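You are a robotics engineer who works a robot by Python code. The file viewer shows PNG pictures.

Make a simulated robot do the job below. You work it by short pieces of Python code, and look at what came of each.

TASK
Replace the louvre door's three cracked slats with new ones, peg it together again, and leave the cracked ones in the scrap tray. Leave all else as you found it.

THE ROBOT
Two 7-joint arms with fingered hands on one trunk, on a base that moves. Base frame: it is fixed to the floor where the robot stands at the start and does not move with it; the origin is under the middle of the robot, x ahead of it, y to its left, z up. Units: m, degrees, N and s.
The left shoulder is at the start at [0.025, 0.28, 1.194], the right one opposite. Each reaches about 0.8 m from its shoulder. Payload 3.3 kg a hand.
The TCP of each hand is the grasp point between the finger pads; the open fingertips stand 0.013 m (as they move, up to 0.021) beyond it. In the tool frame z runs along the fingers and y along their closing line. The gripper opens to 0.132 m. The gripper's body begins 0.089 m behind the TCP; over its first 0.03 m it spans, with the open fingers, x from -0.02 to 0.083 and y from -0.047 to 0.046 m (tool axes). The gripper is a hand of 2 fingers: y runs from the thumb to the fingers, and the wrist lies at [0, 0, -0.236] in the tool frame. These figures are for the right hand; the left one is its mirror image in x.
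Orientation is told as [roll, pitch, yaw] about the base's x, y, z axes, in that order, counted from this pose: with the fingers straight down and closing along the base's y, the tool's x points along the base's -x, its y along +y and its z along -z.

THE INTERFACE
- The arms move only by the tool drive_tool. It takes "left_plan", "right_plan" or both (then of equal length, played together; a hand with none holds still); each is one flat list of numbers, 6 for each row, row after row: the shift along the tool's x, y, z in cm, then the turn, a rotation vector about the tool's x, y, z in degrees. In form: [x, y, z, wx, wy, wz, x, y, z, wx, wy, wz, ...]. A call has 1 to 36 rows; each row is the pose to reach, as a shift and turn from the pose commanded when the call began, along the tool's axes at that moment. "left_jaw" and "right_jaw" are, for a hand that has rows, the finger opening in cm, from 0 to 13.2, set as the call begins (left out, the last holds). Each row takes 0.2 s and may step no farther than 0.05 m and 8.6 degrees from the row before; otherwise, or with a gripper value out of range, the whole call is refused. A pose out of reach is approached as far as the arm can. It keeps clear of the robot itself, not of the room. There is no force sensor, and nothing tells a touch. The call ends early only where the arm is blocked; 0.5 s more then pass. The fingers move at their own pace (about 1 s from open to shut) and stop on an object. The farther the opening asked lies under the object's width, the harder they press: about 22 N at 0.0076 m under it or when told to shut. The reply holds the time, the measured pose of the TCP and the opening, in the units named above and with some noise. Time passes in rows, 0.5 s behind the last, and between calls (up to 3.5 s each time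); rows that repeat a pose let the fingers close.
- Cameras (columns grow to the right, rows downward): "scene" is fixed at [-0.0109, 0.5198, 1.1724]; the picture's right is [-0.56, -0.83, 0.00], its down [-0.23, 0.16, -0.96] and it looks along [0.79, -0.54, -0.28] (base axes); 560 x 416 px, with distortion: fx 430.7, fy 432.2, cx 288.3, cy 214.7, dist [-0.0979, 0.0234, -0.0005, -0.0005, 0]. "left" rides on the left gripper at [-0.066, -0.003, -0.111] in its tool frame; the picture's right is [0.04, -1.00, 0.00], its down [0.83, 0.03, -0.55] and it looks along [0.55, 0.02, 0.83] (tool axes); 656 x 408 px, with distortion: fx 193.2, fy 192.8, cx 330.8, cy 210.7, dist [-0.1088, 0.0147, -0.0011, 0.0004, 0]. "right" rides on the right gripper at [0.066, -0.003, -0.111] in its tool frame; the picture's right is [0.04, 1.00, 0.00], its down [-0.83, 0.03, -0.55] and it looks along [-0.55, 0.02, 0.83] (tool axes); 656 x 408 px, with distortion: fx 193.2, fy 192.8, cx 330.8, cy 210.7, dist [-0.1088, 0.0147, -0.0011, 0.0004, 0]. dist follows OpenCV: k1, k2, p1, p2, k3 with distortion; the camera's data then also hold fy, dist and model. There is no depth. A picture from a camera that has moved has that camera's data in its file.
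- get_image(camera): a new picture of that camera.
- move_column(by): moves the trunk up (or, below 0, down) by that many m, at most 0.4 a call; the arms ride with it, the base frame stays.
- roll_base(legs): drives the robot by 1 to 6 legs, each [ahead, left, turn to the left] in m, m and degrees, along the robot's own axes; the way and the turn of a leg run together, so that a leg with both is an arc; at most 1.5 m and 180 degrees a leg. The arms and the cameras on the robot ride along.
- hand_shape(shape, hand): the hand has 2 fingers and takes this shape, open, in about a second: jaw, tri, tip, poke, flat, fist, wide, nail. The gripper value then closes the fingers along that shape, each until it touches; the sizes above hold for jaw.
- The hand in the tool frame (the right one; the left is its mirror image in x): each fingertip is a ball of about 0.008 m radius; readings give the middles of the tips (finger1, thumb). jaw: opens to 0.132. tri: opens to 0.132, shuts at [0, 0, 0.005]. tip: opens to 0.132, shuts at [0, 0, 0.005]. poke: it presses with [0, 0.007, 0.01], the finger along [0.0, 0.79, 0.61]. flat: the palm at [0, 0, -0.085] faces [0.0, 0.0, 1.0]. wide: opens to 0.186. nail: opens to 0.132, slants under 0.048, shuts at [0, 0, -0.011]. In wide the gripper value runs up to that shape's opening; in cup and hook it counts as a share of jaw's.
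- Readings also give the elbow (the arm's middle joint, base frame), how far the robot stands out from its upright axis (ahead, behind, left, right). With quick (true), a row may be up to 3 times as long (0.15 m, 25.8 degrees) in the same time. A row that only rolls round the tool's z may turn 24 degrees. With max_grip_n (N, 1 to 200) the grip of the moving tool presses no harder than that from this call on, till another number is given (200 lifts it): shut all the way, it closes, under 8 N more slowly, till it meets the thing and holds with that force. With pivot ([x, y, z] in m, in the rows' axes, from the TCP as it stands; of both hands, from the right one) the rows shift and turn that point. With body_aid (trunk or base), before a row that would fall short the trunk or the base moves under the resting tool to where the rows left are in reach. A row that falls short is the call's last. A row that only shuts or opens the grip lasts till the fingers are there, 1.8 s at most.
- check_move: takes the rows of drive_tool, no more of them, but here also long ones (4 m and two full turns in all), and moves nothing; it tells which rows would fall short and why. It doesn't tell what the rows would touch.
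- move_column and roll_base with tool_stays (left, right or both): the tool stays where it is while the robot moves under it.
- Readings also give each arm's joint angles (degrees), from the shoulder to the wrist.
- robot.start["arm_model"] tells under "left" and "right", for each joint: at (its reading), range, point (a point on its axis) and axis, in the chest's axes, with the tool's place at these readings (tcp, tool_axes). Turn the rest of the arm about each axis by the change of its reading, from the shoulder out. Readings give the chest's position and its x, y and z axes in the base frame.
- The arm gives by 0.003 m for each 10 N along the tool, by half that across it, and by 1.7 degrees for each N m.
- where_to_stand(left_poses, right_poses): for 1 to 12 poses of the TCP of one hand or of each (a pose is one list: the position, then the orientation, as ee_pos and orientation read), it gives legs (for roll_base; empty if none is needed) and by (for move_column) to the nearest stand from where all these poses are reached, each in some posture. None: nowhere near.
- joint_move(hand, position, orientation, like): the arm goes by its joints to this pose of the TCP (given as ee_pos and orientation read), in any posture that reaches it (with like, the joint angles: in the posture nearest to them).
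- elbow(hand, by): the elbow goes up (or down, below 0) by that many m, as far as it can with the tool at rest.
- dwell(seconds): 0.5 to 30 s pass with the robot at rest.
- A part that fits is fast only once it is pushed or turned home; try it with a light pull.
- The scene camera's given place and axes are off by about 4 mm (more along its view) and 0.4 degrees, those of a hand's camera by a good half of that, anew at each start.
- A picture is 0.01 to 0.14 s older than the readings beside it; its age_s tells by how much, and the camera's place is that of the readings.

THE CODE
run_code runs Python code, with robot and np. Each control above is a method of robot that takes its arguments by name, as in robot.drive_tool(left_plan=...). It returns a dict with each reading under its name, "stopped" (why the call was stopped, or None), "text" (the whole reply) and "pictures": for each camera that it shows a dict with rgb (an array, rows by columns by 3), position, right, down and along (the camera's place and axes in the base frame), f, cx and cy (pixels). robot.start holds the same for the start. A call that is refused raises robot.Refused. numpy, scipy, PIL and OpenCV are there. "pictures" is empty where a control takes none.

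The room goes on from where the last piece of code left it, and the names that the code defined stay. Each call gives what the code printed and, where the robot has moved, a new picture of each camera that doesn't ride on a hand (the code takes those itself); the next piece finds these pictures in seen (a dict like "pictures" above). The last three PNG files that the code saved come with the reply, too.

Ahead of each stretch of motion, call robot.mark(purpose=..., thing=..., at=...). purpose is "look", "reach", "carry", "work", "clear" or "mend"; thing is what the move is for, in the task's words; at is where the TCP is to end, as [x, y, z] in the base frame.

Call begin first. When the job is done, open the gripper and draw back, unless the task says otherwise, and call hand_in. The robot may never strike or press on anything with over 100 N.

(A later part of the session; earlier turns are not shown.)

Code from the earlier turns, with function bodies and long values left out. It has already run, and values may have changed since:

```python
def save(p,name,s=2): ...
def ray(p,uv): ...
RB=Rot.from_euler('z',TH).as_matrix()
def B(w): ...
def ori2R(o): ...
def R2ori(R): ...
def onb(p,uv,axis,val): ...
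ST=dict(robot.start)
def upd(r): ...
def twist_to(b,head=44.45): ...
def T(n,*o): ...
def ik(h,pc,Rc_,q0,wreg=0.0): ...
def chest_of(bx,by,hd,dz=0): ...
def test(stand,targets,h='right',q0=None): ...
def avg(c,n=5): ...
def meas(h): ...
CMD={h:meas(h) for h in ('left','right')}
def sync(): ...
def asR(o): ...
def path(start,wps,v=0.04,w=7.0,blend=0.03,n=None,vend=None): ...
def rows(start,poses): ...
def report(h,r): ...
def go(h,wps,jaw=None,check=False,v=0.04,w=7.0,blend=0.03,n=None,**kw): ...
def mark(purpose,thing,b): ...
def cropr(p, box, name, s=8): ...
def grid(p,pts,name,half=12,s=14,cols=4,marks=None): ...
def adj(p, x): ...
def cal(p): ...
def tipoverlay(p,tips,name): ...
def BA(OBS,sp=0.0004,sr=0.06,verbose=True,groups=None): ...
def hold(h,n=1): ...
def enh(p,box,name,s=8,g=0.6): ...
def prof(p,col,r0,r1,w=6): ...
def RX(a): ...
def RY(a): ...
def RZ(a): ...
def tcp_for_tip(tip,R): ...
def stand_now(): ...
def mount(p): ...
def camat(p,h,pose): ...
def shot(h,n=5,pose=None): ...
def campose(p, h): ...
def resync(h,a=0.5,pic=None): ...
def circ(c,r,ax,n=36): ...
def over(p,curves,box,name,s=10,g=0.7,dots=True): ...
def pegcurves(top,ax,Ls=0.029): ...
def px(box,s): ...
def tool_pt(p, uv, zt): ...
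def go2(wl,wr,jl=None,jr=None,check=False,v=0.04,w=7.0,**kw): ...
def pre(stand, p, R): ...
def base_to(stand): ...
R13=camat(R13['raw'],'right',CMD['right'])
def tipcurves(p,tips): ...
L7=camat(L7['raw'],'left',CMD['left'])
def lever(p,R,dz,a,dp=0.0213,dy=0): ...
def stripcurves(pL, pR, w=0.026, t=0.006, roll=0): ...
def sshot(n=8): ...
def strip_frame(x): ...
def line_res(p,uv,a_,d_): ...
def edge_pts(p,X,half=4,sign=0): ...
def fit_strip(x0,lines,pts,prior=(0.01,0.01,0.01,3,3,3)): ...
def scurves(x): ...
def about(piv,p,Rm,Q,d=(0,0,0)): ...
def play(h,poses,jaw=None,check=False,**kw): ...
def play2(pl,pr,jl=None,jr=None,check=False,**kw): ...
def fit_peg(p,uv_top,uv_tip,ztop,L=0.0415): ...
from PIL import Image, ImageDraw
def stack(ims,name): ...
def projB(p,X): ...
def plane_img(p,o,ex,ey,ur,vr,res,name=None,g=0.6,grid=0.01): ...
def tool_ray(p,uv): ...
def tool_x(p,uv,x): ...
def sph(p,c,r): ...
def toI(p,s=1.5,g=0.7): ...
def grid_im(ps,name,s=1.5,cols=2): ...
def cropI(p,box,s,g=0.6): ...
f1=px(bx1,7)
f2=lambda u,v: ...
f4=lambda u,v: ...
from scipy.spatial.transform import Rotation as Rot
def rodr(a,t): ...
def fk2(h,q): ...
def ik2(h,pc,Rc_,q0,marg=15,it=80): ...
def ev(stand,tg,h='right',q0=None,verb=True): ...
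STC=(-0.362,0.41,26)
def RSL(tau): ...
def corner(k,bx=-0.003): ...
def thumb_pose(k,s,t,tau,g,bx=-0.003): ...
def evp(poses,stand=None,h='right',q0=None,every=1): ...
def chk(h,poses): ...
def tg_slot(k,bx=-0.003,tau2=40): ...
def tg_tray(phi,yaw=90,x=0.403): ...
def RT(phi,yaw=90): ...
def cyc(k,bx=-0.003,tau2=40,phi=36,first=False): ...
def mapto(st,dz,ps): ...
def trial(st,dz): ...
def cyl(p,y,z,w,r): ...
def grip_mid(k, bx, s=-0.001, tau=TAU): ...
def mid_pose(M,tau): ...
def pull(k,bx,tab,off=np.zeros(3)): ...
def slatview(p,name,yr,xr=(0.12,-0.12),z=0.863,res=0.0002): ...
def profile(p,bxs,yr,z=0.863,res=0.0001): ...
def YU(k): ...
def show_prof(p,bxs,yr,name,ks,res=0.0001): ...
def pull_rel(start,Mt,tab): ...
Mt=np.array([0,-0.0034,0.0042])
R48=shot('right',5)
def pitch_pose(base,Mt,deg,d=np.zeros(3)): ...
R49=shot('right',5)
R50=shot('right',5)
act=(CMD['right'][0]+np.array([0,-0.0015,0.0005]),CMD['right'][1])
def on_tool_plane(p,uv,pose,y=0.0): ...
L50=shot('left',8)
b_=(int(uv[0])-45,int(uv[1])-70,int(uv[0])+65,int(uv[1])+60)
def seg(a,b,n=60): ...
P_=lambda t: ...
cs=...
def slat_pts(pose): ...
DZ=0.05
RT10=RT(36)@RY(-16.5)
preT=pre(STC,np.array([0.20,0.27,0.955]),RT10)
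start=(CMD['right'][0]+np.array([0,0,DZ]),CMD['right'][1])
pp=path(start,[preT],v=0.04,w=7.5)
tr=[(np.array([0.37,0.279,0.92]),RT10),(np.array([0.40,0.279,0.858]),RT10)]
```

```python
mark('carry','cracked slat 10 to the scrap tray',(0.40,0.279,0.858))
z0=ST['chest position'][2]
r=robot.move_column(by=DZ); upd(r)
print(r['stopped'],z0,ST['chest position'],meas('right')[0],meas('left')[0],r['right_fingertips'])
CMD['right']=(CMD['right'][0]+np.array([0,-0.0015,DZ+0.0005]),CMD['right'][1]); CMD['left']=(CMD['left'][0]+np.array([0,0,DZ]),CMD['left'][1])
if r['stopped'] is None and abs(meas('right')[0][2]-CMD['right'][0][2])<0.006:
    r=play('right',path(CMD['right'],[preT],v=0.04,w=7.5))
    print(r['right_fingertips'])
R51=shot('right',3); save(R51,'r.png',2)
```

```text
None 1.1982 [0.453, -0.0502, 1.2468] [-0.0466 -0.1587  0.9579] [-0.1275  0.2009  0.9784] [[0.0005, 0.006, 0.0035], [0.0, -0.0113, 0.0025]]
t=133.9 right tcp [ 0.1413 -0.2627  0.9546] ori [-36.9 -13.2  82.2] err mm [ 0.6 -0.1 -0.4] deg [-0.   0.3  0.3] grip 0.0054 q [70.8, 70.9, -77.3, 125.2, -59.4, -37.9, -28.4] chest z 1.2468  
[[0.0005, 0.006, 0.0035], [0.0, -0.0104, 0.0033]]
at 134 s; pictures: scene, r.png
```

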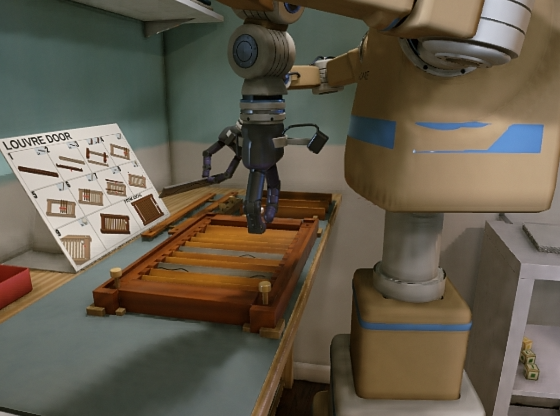

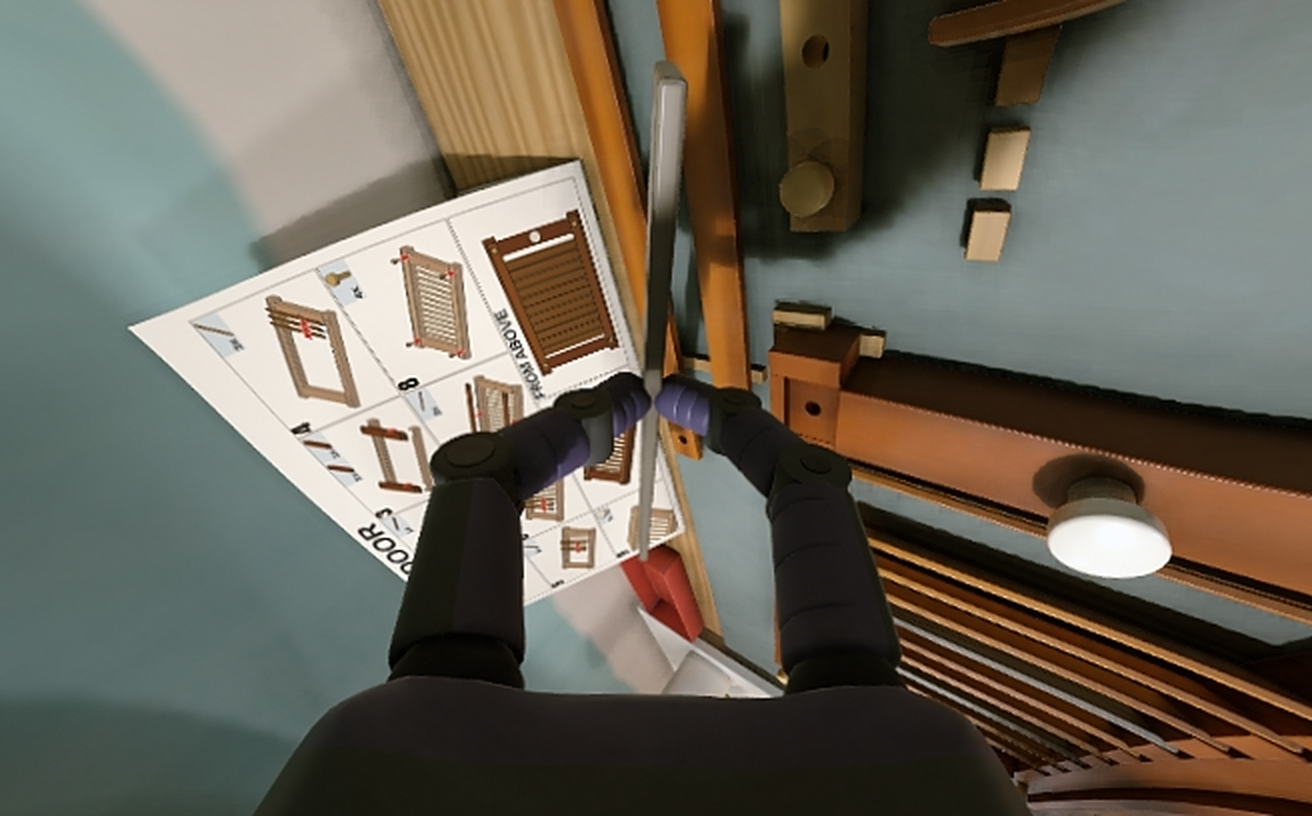

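```python
base_to(STC)
print(meas('right')[0],CMD['right'][0],ST['right_fingertips'])
R52=shot('right',3); save(R52,'r.png',2)
cp=campose(R52['raw'],'right'); print(cp[0]-CMD['right'][0],np.degrees(Rot.from_matrix(cp[1]@CMD['right'][1].T).as_rotvec()))
```

```text
t=136.6 left tcp [-0.1983  0.6292  0.9795] ori [   1.2    0.  -162.2] err mm [ 0.4  1.7 -0.5] deg [-0.2 -0.1 -0.2] grip 0.0318 q [101.8, 14.8, -90.0, 135.4, -83.3, 8.8, 113.1] chest z 1.2467  
t=136.6 right tcp [0.1993 0.2696 0.9548] ori [-37.  -13.3 100. ] err mm [ 0.1  0.6 -0.2] deg [-0.   0.1 -0. ] grip 0.0054 q [70.8, 70.8, -77.3, 125.1, -59.4, -37.9, -28.3] chest z 1.2467  
stand [-0.3631  0.4075 26.15    0.0542] None
[0.1993 0.2696 0.9548] [0.1992 0.269  0.955 ] [[0.0005, 0.006, 0.0035], [0.0, -0.0104, 0.0033]]
[-0.0001 -0.0006 -0.0001] [0.0534 0.245  0.0264]
at 137 s; pictures: scene, r.png
```

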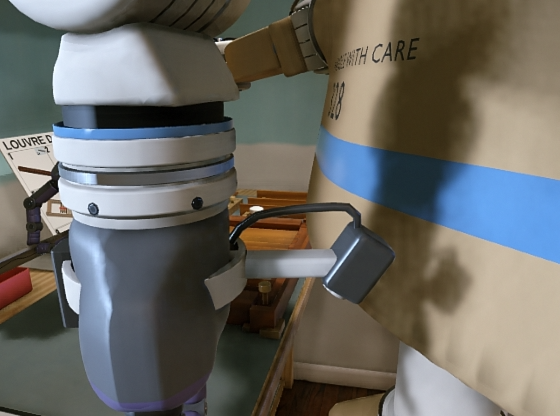

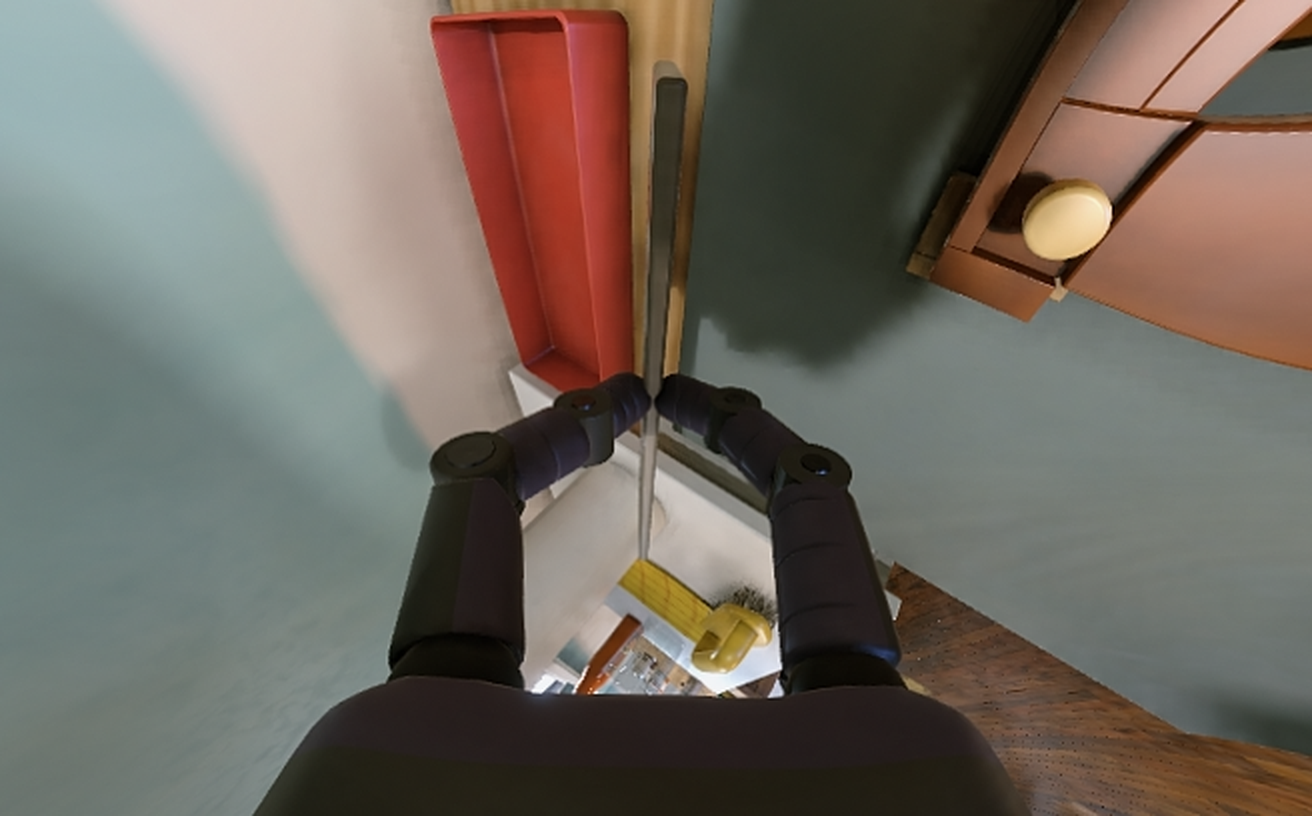

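```python
for n,uv in (('far right rim',(432,18)),('near right rim',(562,12)),('far left rim',(524,365)),('near rim',(600,375))):
    print(n,onb(R52,np.array(uv)/2,2,0.8655))
print('floor far right',onb(R52,np.array([494,30])/2,2,0.826),'floor far left',onb(R52,np.array([553,347])/2,2,0.826))
T('floor far left',(R52,np.array([553,347])/2),(R13,f2(642,980)))
T('far right rim',(R52,np.array([432,18])/2),(L7,f1(145,560)))
tr=[(np.array([0.365,0.279,0.925]),RT10),(np.array([0.392,0.279,0.893]),RT10)]
pp=path(CMD['right'],tr,v=0.04); print(len(pp),chk('right',pp+[(np.array([0.40,0.279,0.858]),RT10)]))
for q_ in pp: print(np.round(q_[0],3),np.round(slat_pts(q_)[[1,3]],3).tolist())
```

```text
far right rim [0.4356 0.1746 0.8655]
near right rim [0.3243 0.1738 0.8655]
far left rim [0.4357 0.4481 0.8655]
near rim [0.3215 0.3953 0.8655]
floor far right [0.4327 0.1822 0.826 ] floor far left [0.4339 0.4485 0.826 ]
floor far left [0.434  0.448  0.8268] [[-0.3, -0.0], [-0.0, -0.3]]
far right rim [0.4407 0.1753 0.8632] [[-0.2, 0.8], [-0.4, -0.3]]
7 every row is in reach
[0.218 0.27  0.952] [[0.24, 0.183, 0.922], [0.239, 0.423, 0.922]]
[0.253 0.272 0.945] [[0.274, 0.185, 0.916], [0.274, 0.425, 0.916]]
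[0.291 0.275 0.938] [[0.313, 0.188, 0.909], [0.312, 0.428, 0.909]]
[0.329 0.277 0.931] [[0.351, 0.19, 0.902], [0.351, 0.43, 0.902]]
[0.367 0.279 0.919] [[0.388, 0.192, 0.89], [0.388, 0.432, 0.89]]
[0.384 0.279 0.902] [[0.406, 0.192, 0.873], [0.406, 0.432, 0.873]]
[0.392 0.279 0.893] [[0.413, 0.192, 0.864], [0.413, 0.432, 0.864]]
at 137 s; pictures: scene
```

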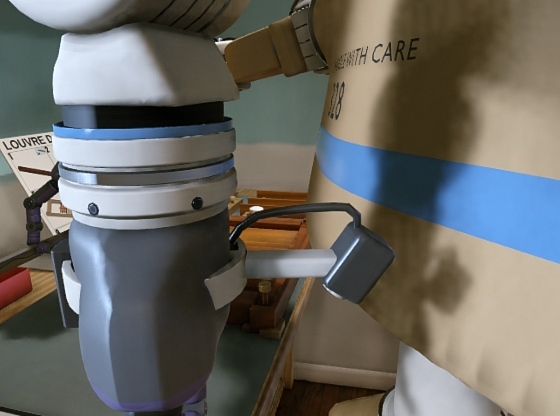

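```python
tr=[(np.array([0.365,0.279,0.925]),RT10),(np.array([0.394,0.279,0.893]),RT10),(np.array([0.40,0.279,0.859]),RT10)]
r=play('right',path(CMD['right'],tr,v=0.04))
print(r['right_fingertips'])
R53=shot('right',3); save(R53,'r.png',2)
```

```text
t=139.1 right tcp [0.4022 0.279  0.8578] ori [-37.  -13.4 100. ] err mm [ 2.2  0.  -1.2] deg [0.1 0.2 0.1] grip 0.0053 q [67.3, 41.8, -79.8, 48.5, -34.3, -8.7, -72.1] chest z 1.2456  
[[0.0005, 0.006, 0.0035], [0.0, -0.0104, 0.0033]]
at 139 s; pictures: scene, r.png
```

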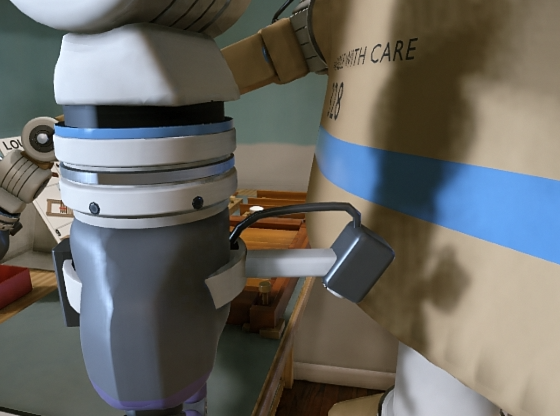

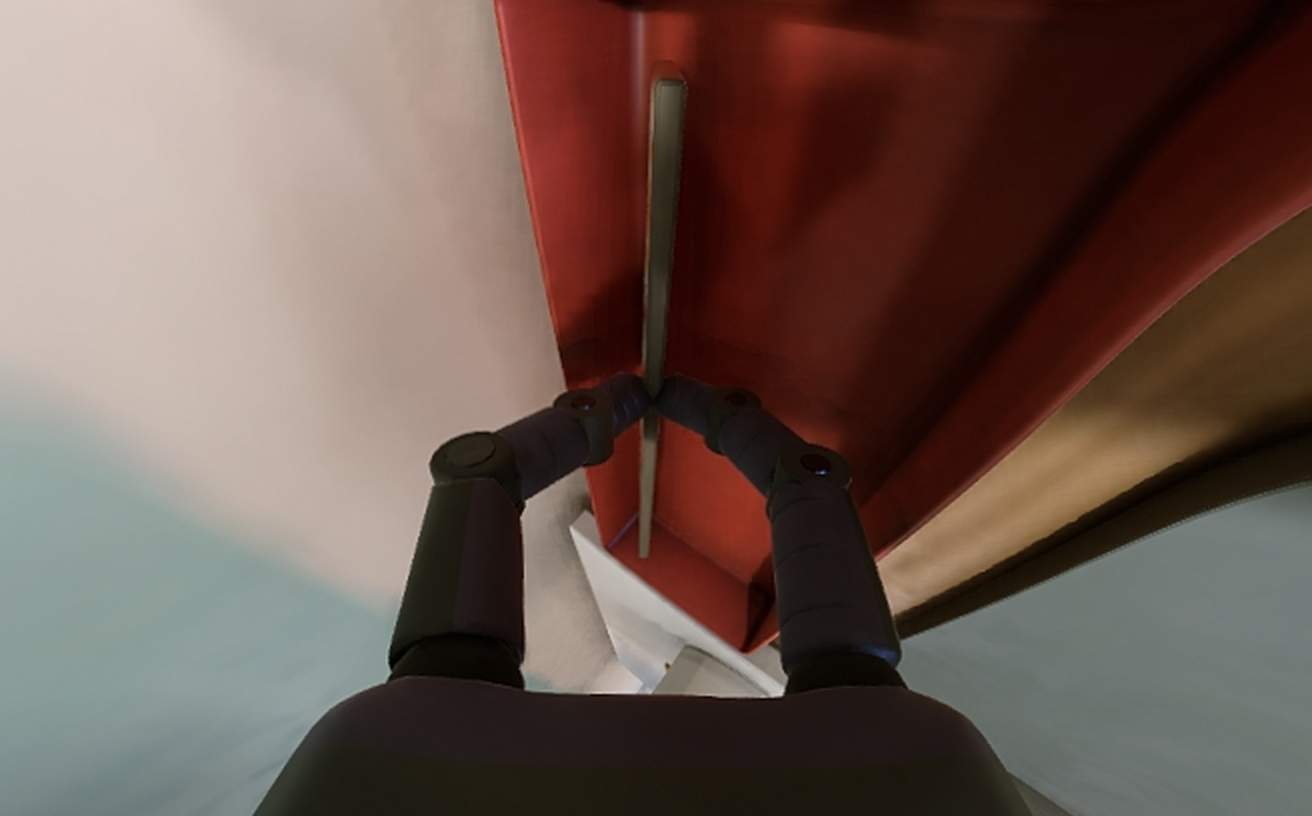

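```python
TAU=19; GO=0.008; BXC=-0.003
def to_slot(k,start):
    hv=thumb_pose(k,0.027,-0.0075,TAU,GO,BXC)
    wps=[(np.array([0.372,0.279,0.915]),None),(np.array([0.17,(0.2+hv[0][1])/2+0.03,0.94]),RY(-15)@ori2R((10,0,45))),(hv[0]+np.array([0.012,0,0.025]),hv[1]),hv]
    return path(start,wps,v=0.042,w=7.8),hv
pp,hv=to_slot(3,CMD['right']); print(len(pp))
for p,R in pp: print(np.round(p,3),np.round(R2ori(R),0))
gp=thumb_pose(3,-0.0045,-0.0075,TAU,GO,BXC)
TAB=[(5,19,0.3),(10,21,0.6),(15,25,1.0),(20,31,1.5),(25,37,2),(31,42,2.3),(38,43,2.6),(46,43,3.5)]
print(chk('right',pp+[gp]+pull_rel(gp,Mt,TAB)))
```

```text
18
[0.391 0.279 0.877] [-37. -13. 100.]
[0.375 0.277 0.904] [-37. -13. 100.]
[0.35  0.266 0.918] [-33. -15.  94.]
[0.323 0.251 0.921] [-28. -16.  87.]
[0.296 0.236 0.924] [-23. -16.  80.]
[0.27  0.221 0.928] [-18. -16.  72.]
[0.244 0.206 0.931] [-13. -15.  65.]
[0.217 0.191 0.934] [ -9. -14.  58.]
[0.191 0.176 0.937] [ -4. -12.  51.]
[0.165 0.162 0.938] [  0. -10.  44.]
[0.14  0.147 0.934] [  4. -10.  37.]
[0.115 0.132 0.929] [ 7. -9. 30.]
[0.091 0.118 0.924] [10. -7. 23.]
[0.066 0.103 0.919] [13. -6. 16.]
[0.041 0.088 0.913] [16. -3.  9.]
[0.013 0.073 0.905] [18. -1.  2.]
[0.002 0.069 0.893] [19.  0. -0.]
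[-0.003  0.069  0.882] [19.  0. -0.]
every row is in reach
at 139 s; pictures: scene
```

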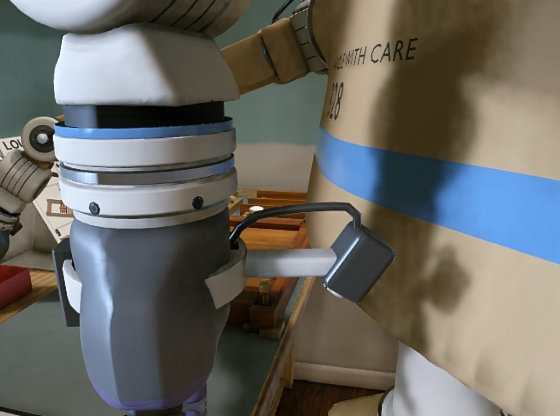

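```python
mark('clear','cracked slat 10 in the scrap tray',(0.375,0.277,0.904))
r=play('right',[CMD['right']]+pp[:2],jaw=GO*100)
R54=shot('right',2)
mark('reach','cracked slat 3',gp[0])
r=play('right',pp[2:])
print(r['right_fingertips'])
R55=shot('right',5)
cp=campose(R55['raw'],'right'); print(cp[0]-CMD['right'][0])
grid_im([R54,R55],'r.png')
def profs(p,k,name,near=(-0.075,-0.03),far=(0.045,0.07)):
    yr=(YU(k)-0.065,YU(k)+0.115); ks=range(max(1,k-4),min(11,k+2)+1)
    stack([show_prof(p,np.arange(near[0],near[1],0.002),yr,None,ks),show_prof(p,np.arange(far[0],far[1],0.002),yr,None,ks)],name)
profs(R55,3,'a.png')
slatview(R55,'b.png',(0.23,-0.07),xr=(0.13,-0.13))
```

```text
t=140.2 right tcp [0.3742 0.2772 0.9045] ori [-37.1 -13.3 100. ] err mm [-0.4 -0.   0.5] deg [0.  0.1 0.1] grip 0.0075 q [69.3, 51.2, -76.8, 68.7, -41.5, -17.5, -64.6] chest z 1.2456  
t=144.9 right tcp [-0.0039  0.0699  0.8824] ori [19.   0.3 -0.2] err mm [-0.9  0.7  0.6] deg [0.  0.3 0. ] grip 0.0085 q [74.3, 110.2, -100.7, 124.5, -53.5, 5.4, 37.3] chest z 1.2466  
[[-0.0005, 0.0074, 0.0032], [0.0, -0.0113, 0.0029]]
[ 0.0006 -0.0008  0.0016]
at 145 s; pictures: scene, r.png, a.png, b.png
```

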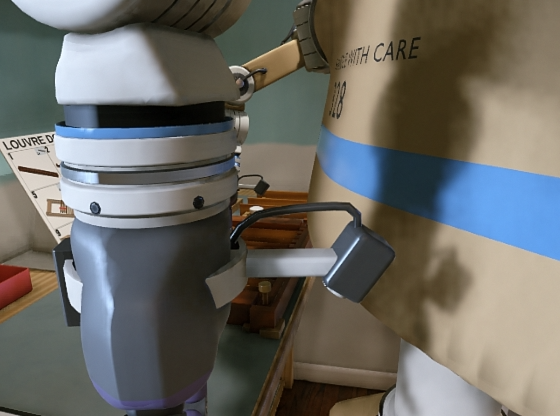

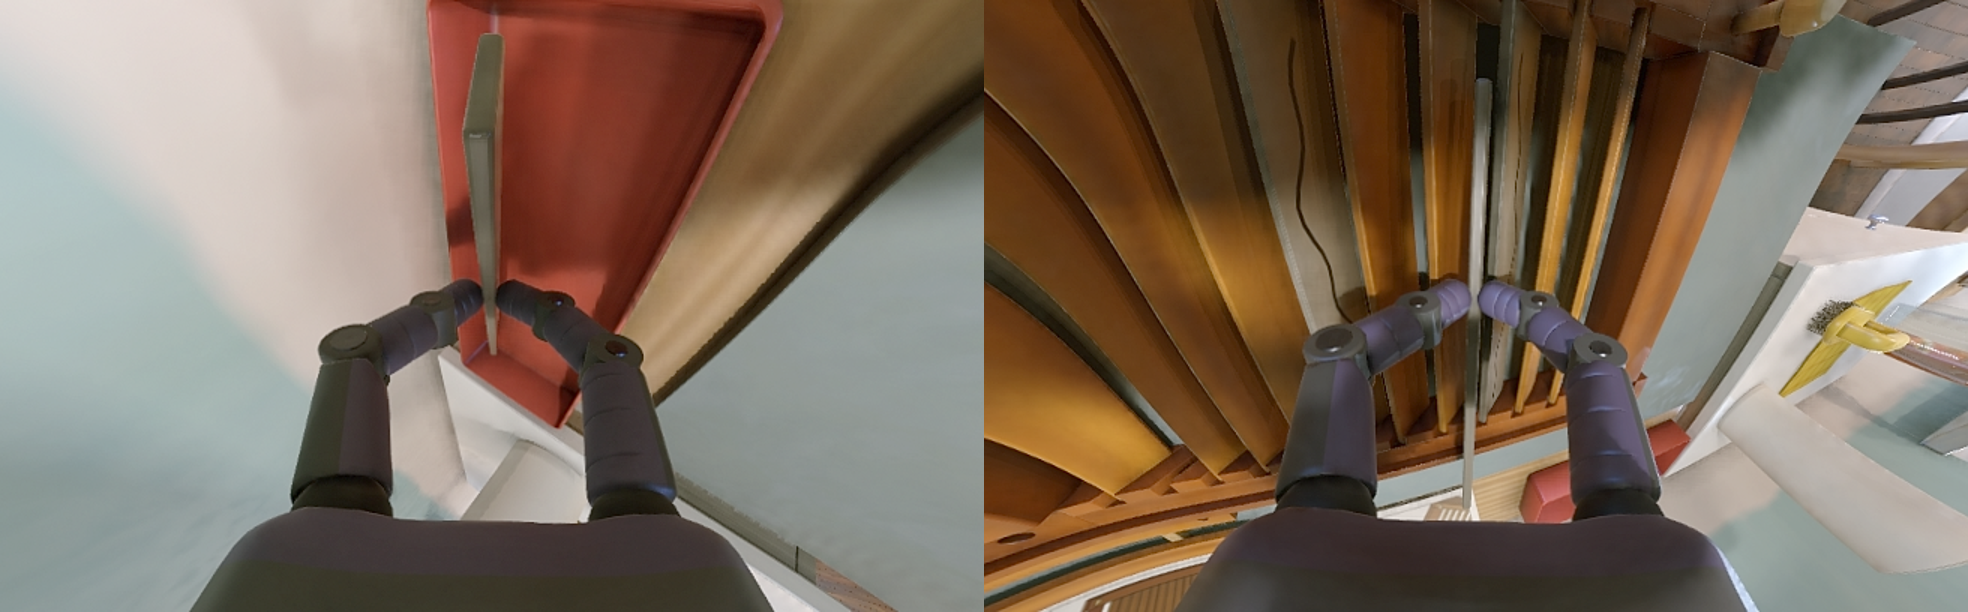

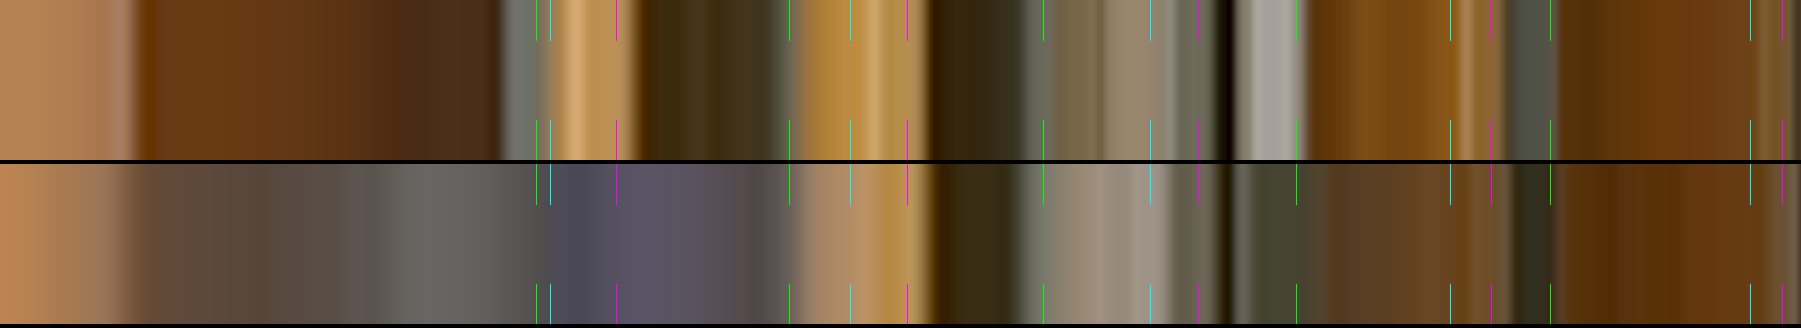

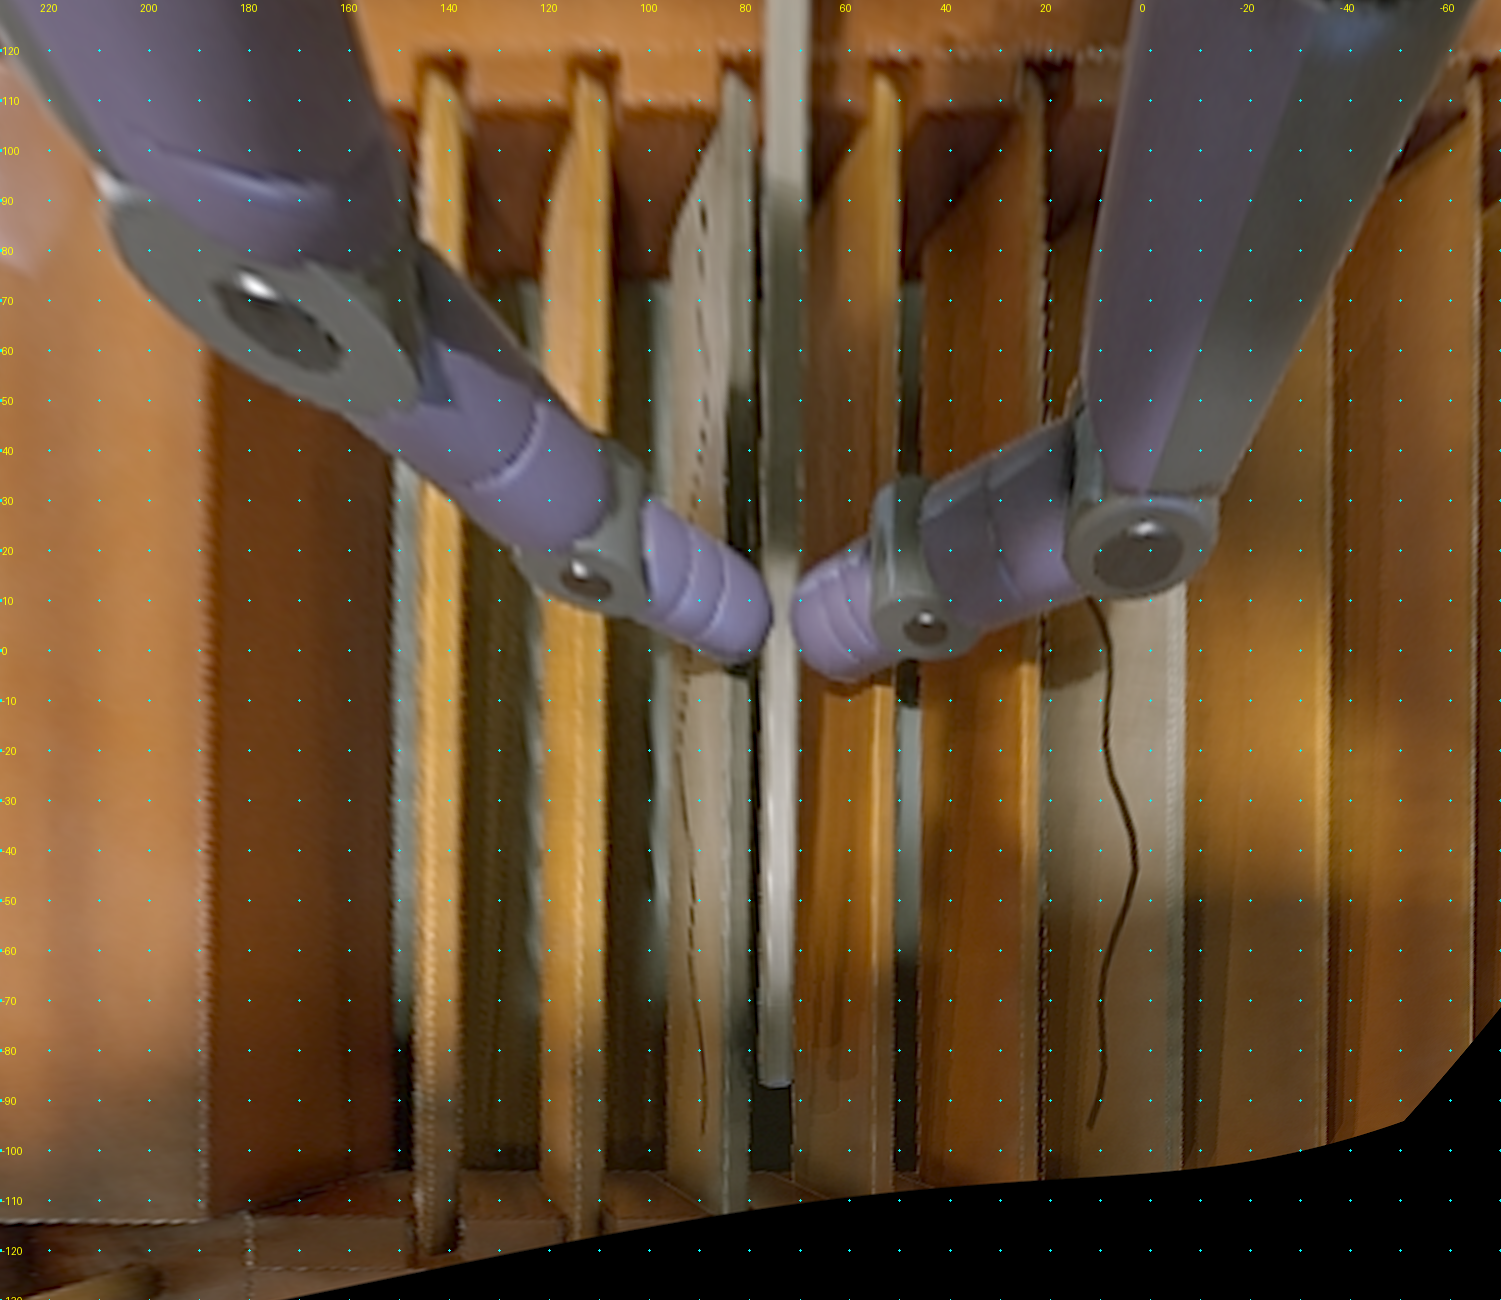

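```python
def overB(p,curves,box,name,s=2,g=0.6):
    I=cropI(p,box,s,g); d=ImageDraw.Draw(I)
    for c in curves:
        uv=(projB(p,c)+0.5-np.array(box[:2]))*s
        for u,v in uv: d.ellipse((u-1,v-1,u+1,v+1),fill=(0,255,255))
    if name: I.save(name)
    return I
def rect(x0,x1,y0,y1,z,n=25): return [seg(np.array(a),np.array(b),n) for a,b in (((x0,y0,z),(x1,y0,z)),((x1,y0,z),(x1,y1,z)),((x1,y1,z),(x0,y1,z)),((x0,y1,z),(x0,y0,z)))]
zz=np.array([0,0,1.])
WORLD=rect(0.324,0.436,0.175,0.448,0.8655)+rect(-0.1495,0.1445,-0.234,0.238,0.8705,50)+[circ(np.array([0.122,0.2024,0.894]),0.009,zz,12),circ(np.array([-0.1275,0.2024,0.895]),0.009,zz,12)]
overB(R55,WORLD,(0,0,656,408),'r.png',s=3)
L55=shot('left',4); overB(L55,WORLD,(0,0,656,408),'l.png',s=2)
S55=sshot(4); overB(S55,WORLD,(0,100,330,400),'s.png',s=4)
```

```text
at 145 s; pictures: r.png, l.png, s.png
```

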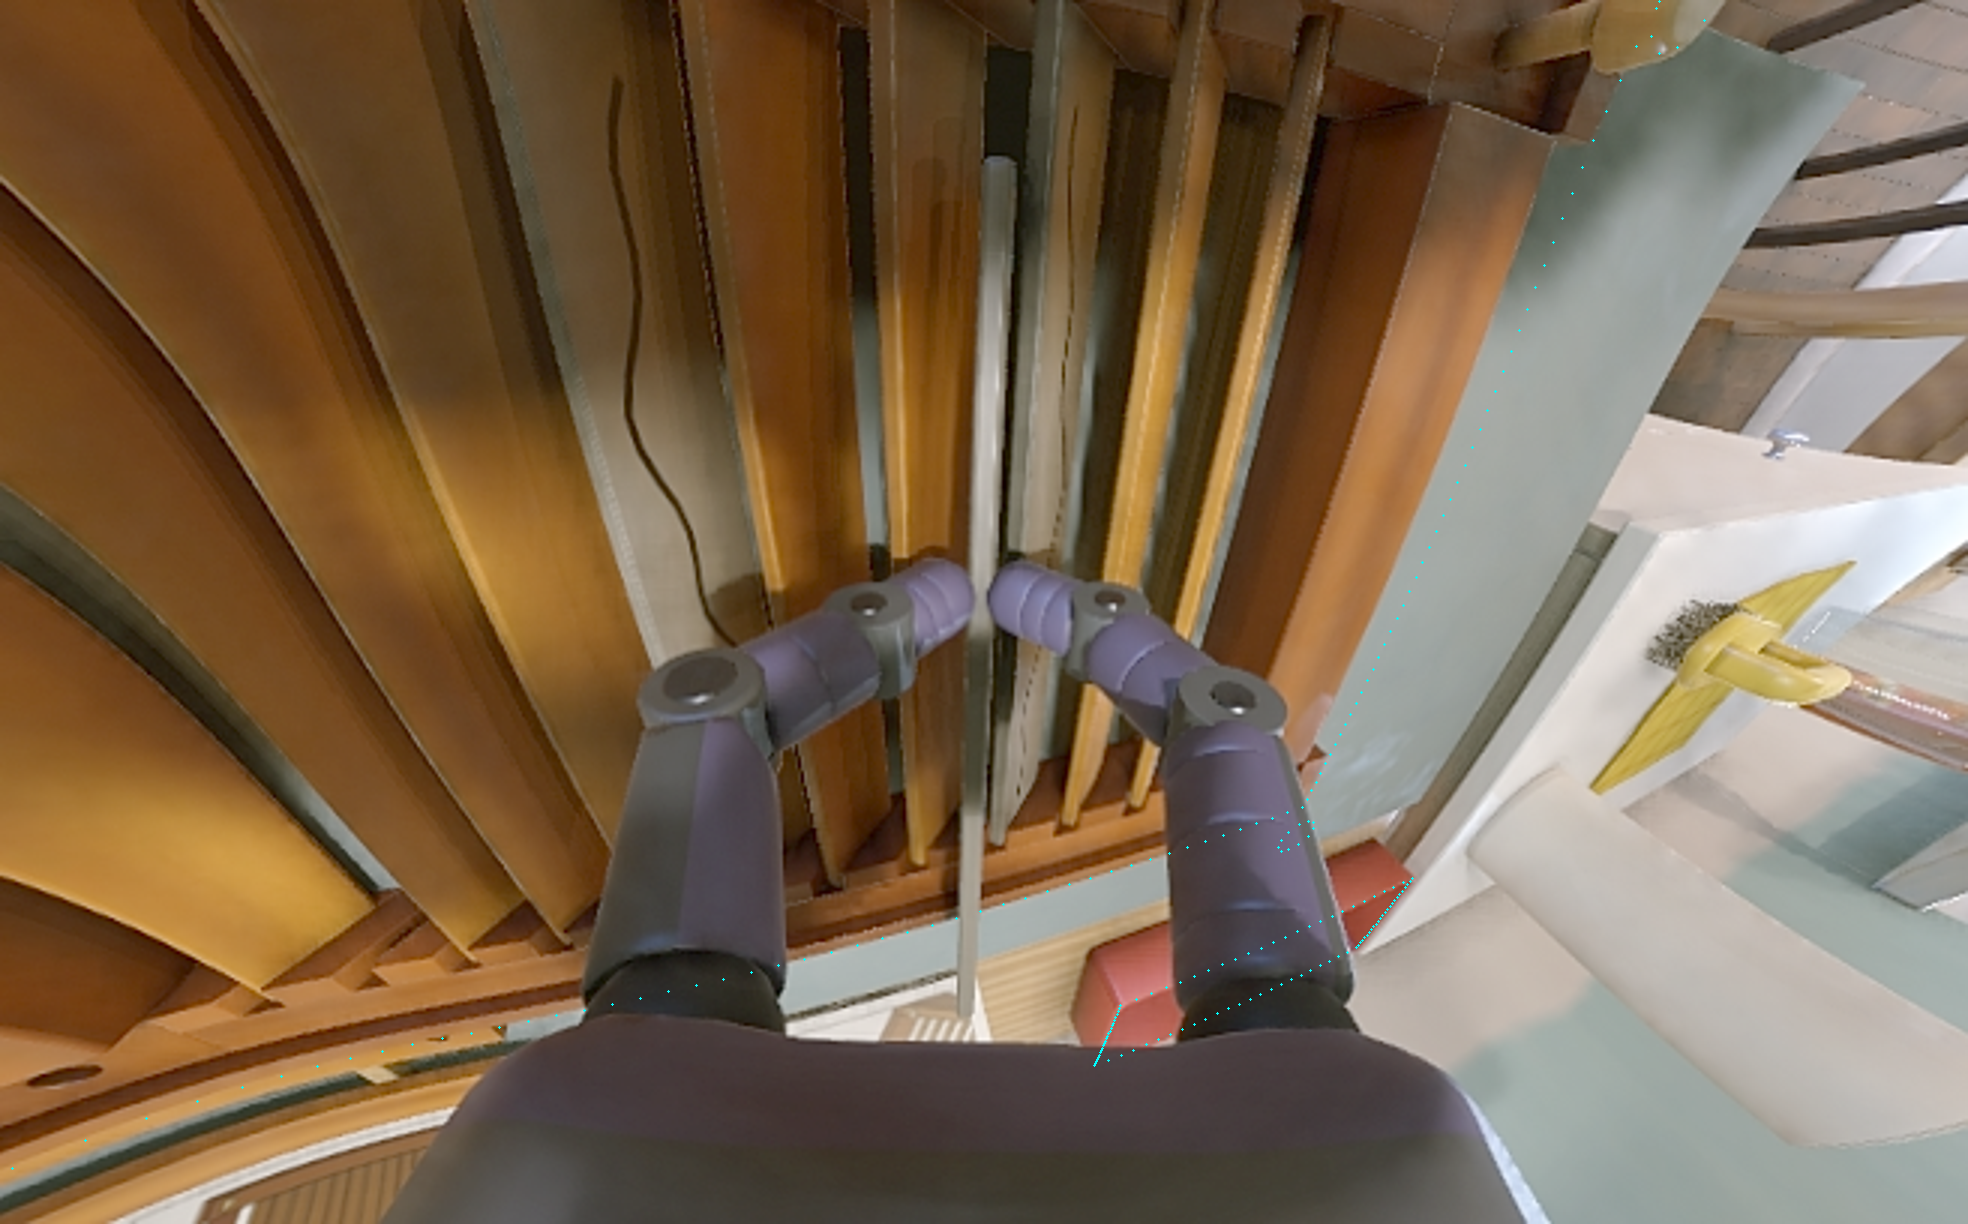

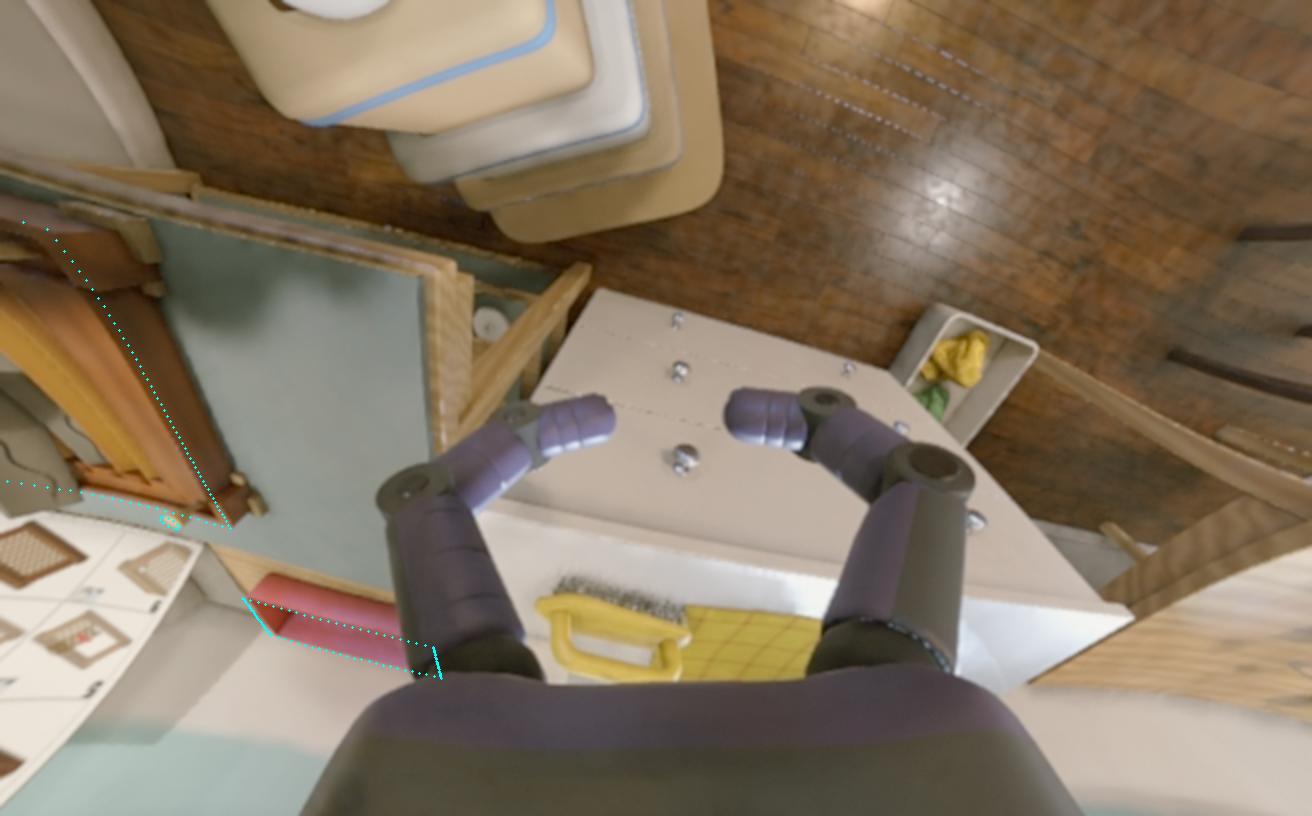

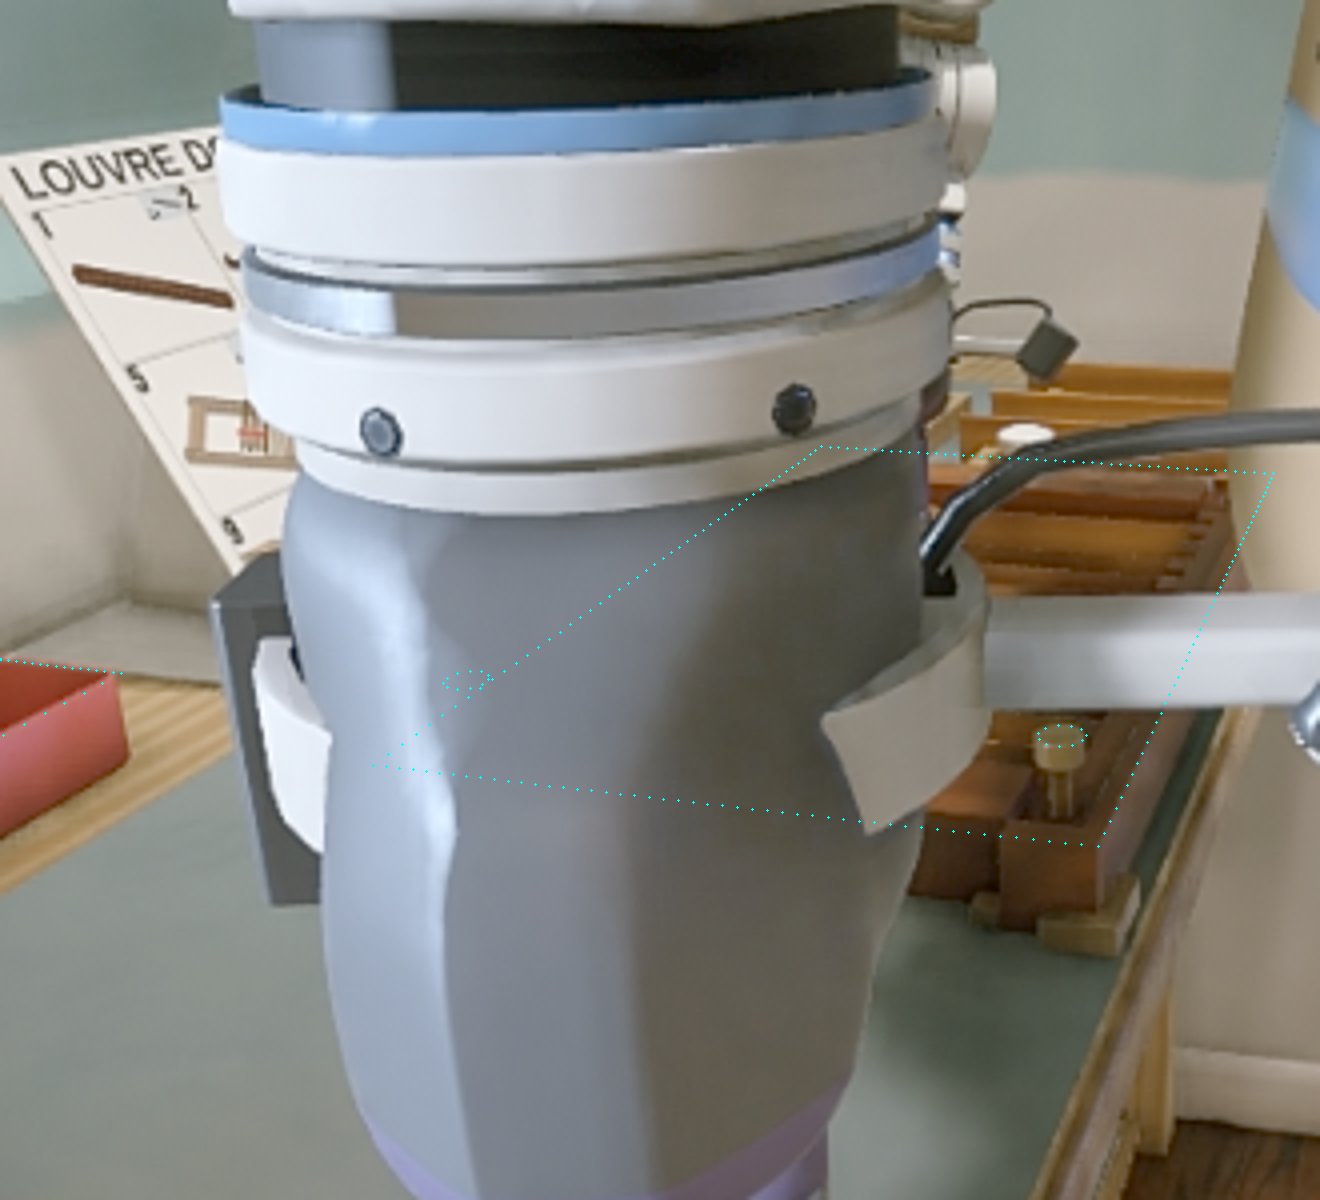

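```python
def end_on_ray(p,uv,L,piv=(0,0.005)):
    c=B(np.array(p['position'])); d=RB.T@np.array(ray(p,uv)[1]).ravel(); pos,R=p['tcp']
    c=R.T@(c-pos); d=R.T@d; c2=c[[0,2]]-np.array(piv); d2=d[[0,2]]
    ts=np.roots([d2@d2,2*c2@d2,c2@c2-L*L]); return [np.round(c+t*d,4) for t in ts]
print('near',end_on_ray(R55,np.array([1000,157])/3,0.087)); print('far',end_on_ray(R55,np.array([965,1016])/3,0.152))
print('check R50 near',end_on_ray(R50,np.array([336.7,40.8]),0.087),'far',end_on_ray(R50,np.array([321,281.5]),0.152))
```

```text
near [array([ 0.0848, -0.0007,  0.0246]), array([ 0.0761, -0.001 , -0.0372])]
far [array([-0.1485, -0.0024, -0.0273]), array([ 0.0871, -0.0012, -0.1196])]
check R50 near [array([0.087 , 0.0006, 0.005 ]), array([ 0.0813,  0.0001, -0.0259])] far [array([-0.1472, -0.0058,  0.0429]), array([ 0.082, -0.001, -0.123])]
at 145 s; pictures: none, as the robot has not moved
```

```python
def slat_pts(pose,th=12.5,xn=0.087,xf=-0.152,zt=0.0055):
    p,R=pose; Rs=R@RY(-th); return np.array([p+Rs@np.array(t) for t in ((xn,0,zt),(xn,0,zt+0.032),(xf,0,zt),(xf,0,zt+0.032))])
print(slat_pts(CMD['right']))
p0,R0_=CMD['right']
for th in (12,8):
    RTb=RT(36)@RY(th)
    wps=[(p0-R0_[:,2]*0.055,R0_),(np.array([0.08,0.10,0.955]),None),(np.array([0.2,0.2,0.955]),RY(-22)@ori2R((3,0,65))@RY(th*0.7)),(np.array([0.355,0.279,0.93]),RTb),(np.array([0.394,0.279,0.893]),RTb),(np.array([0.399,0.279,0.860]),RTb)]
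    pp=path(CMD['right'],wps,v=0.042,w=7.8); print(th,len(pp),chk('right',pp))
for q_ in pp: 
    s=slat_pts(q_); print(np.round(q_[0],3),np.round(s[[1,3]],3).tolist())
```

```text
[[-0.0867  0.0774  0.8589]
 [-0.0797  0.0875  0.8294]
 [ 0.1466  0.0598  0.9078]
 [ 0.1536  0.0699  0.8783]]
12 21 every row is in reach
8 21 every row is in reach
[-0.003  0.062  0.901] [[-0.08, 0.081, 0.849], [0.154, 0.063, 0.898]]
[0.004 0.057 0.93 ] [[-0.073, 0.076, 0.878], [0.161, 0.058, 0.926]]
[0.035 0.073 0.943] [[-0.042, 0.092, 0.891], [0.191, 0.074, 0.94]]
[0.063 0.09  0.951] [[-0.014, 0.109, 0.898], [0.22, 0.091, 0.947]]
[0.083 0.103 0.954] [[0.006, 0.113, 0.898], [0.239, 0.117, 0.955]]
[0.101 0.118 0.955] [[0.027, 0.116, 0.896], [0.255, 0.149, 0.962]]
[0.115 0.129 0.955] [[0.044, 0.115, 0.893], [0.263, 0.178, 0.966]]
[0.127 0.14  0.955] [[0.062, 0.115, 0.891], [0.268, 0.206, 0.969]]
[0.14  0.15  0.955] [[0.081, 0.115, 0.89], [0.272, 0.233, 0.971]]
[0.153 0.161 0.955] [[0.101, 0.115, 0.89], [0.274, 0.259, 0.971]]
[0.166 0.171 0.955] [[0.122, 0.117, 0.891], [0.274, 0.284, 0.97]]
[0.179 0.183 0.955] [[0.145, 0.12, 0.893], [0.273, 0.307, 0.968]]
[0.198 0.197 0.954] [[0.175, 0.127, 0.894], [0.276, 0.332, 0.964]]
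[0.218 0.209 0.952] [[0.205, 0.134, 0.895], [0.281, 0.352, 0.957]]
[0.248 0.225 0.947] [[0.246, 0.146, 0.895], [0.299, 0.373, 0.947]]
[0.285 0.243 0.941] [[0.292, 0.162, 0.894], [0.323, 0.395, 0.935]]
[0.322 0.262 0.935] [[0.339, 0.179, 0.894], [0.348, 0.416, 0.922]]
[0.358 0.277 0.924] [[0.384, 0.193, 0.888], [0.373, 0.431, 0.903]]
[0.388 0.279 0.896] [[0.414, 0.195, 0.86], [0.403, 0.433, 0.875]]
[0.397 0.279 0.872] [[0.423, 0.195, 0.837], [0.412, 0.433, 0.852]]
[0.399 0.279 0.86 ] [[0.425, 0.195, 0.824], [0.414, 0.433, 0.839]]
at 145 s; pictures: scene
```

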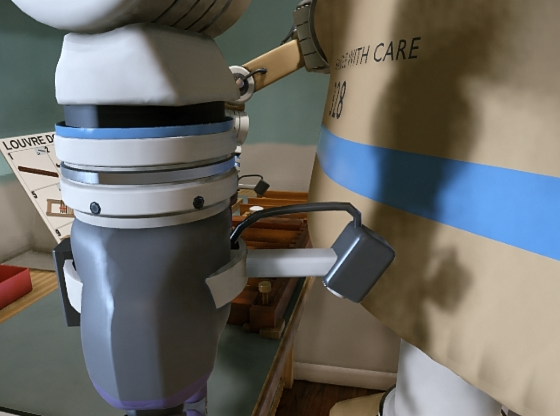

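```python
RTb=RT(36)@RY(12)
wps=[(p0-R0_[:,2]*0.055,R0_),(np.array([0.08,0.10,0.955]),None),(np.array([0.2,0.2,0.955]),RY(-22)@ori2R((3,0,65))@RY(8)),(np.array([0.355,0.279,0.93]),RTb),(np.array([0.394,0.279,0.893]),RTb),(np.array([0.399,0.279,0.861]),RTb)]
pp=path(CMD['right'],wps,v=0.042,w=7.8)
mark('mend','cracked slat 10 back to the scrap tray',(0.399,0.279,0.861))
r=play('right',[CMD['right']]*2+pp[:2],jaw=0,max_grip_n=20)
print(r['right_fingertips'])
R56=shot('right',3); overB(R56,WORLD,(0,0,656,408),'r.png',s=2)
```

```text
t=146.3 right tcp [0.0046 0.0565 0.93  ] ori [19.   0.2 -0. ] err mm [ 0.5 -0.9  0.1] deg [0.  0.2 0.1] grip 0.0062 q [74.7, 114.1, -87.9, 125.7, -64.2, 12.9, 38.7] chest z 1.2466  
[[-0.0007, 0.0049, 0.0046], [0.0004, -0.0098, 0.0028]]
at 146 s; pictures: scene, r.png
```

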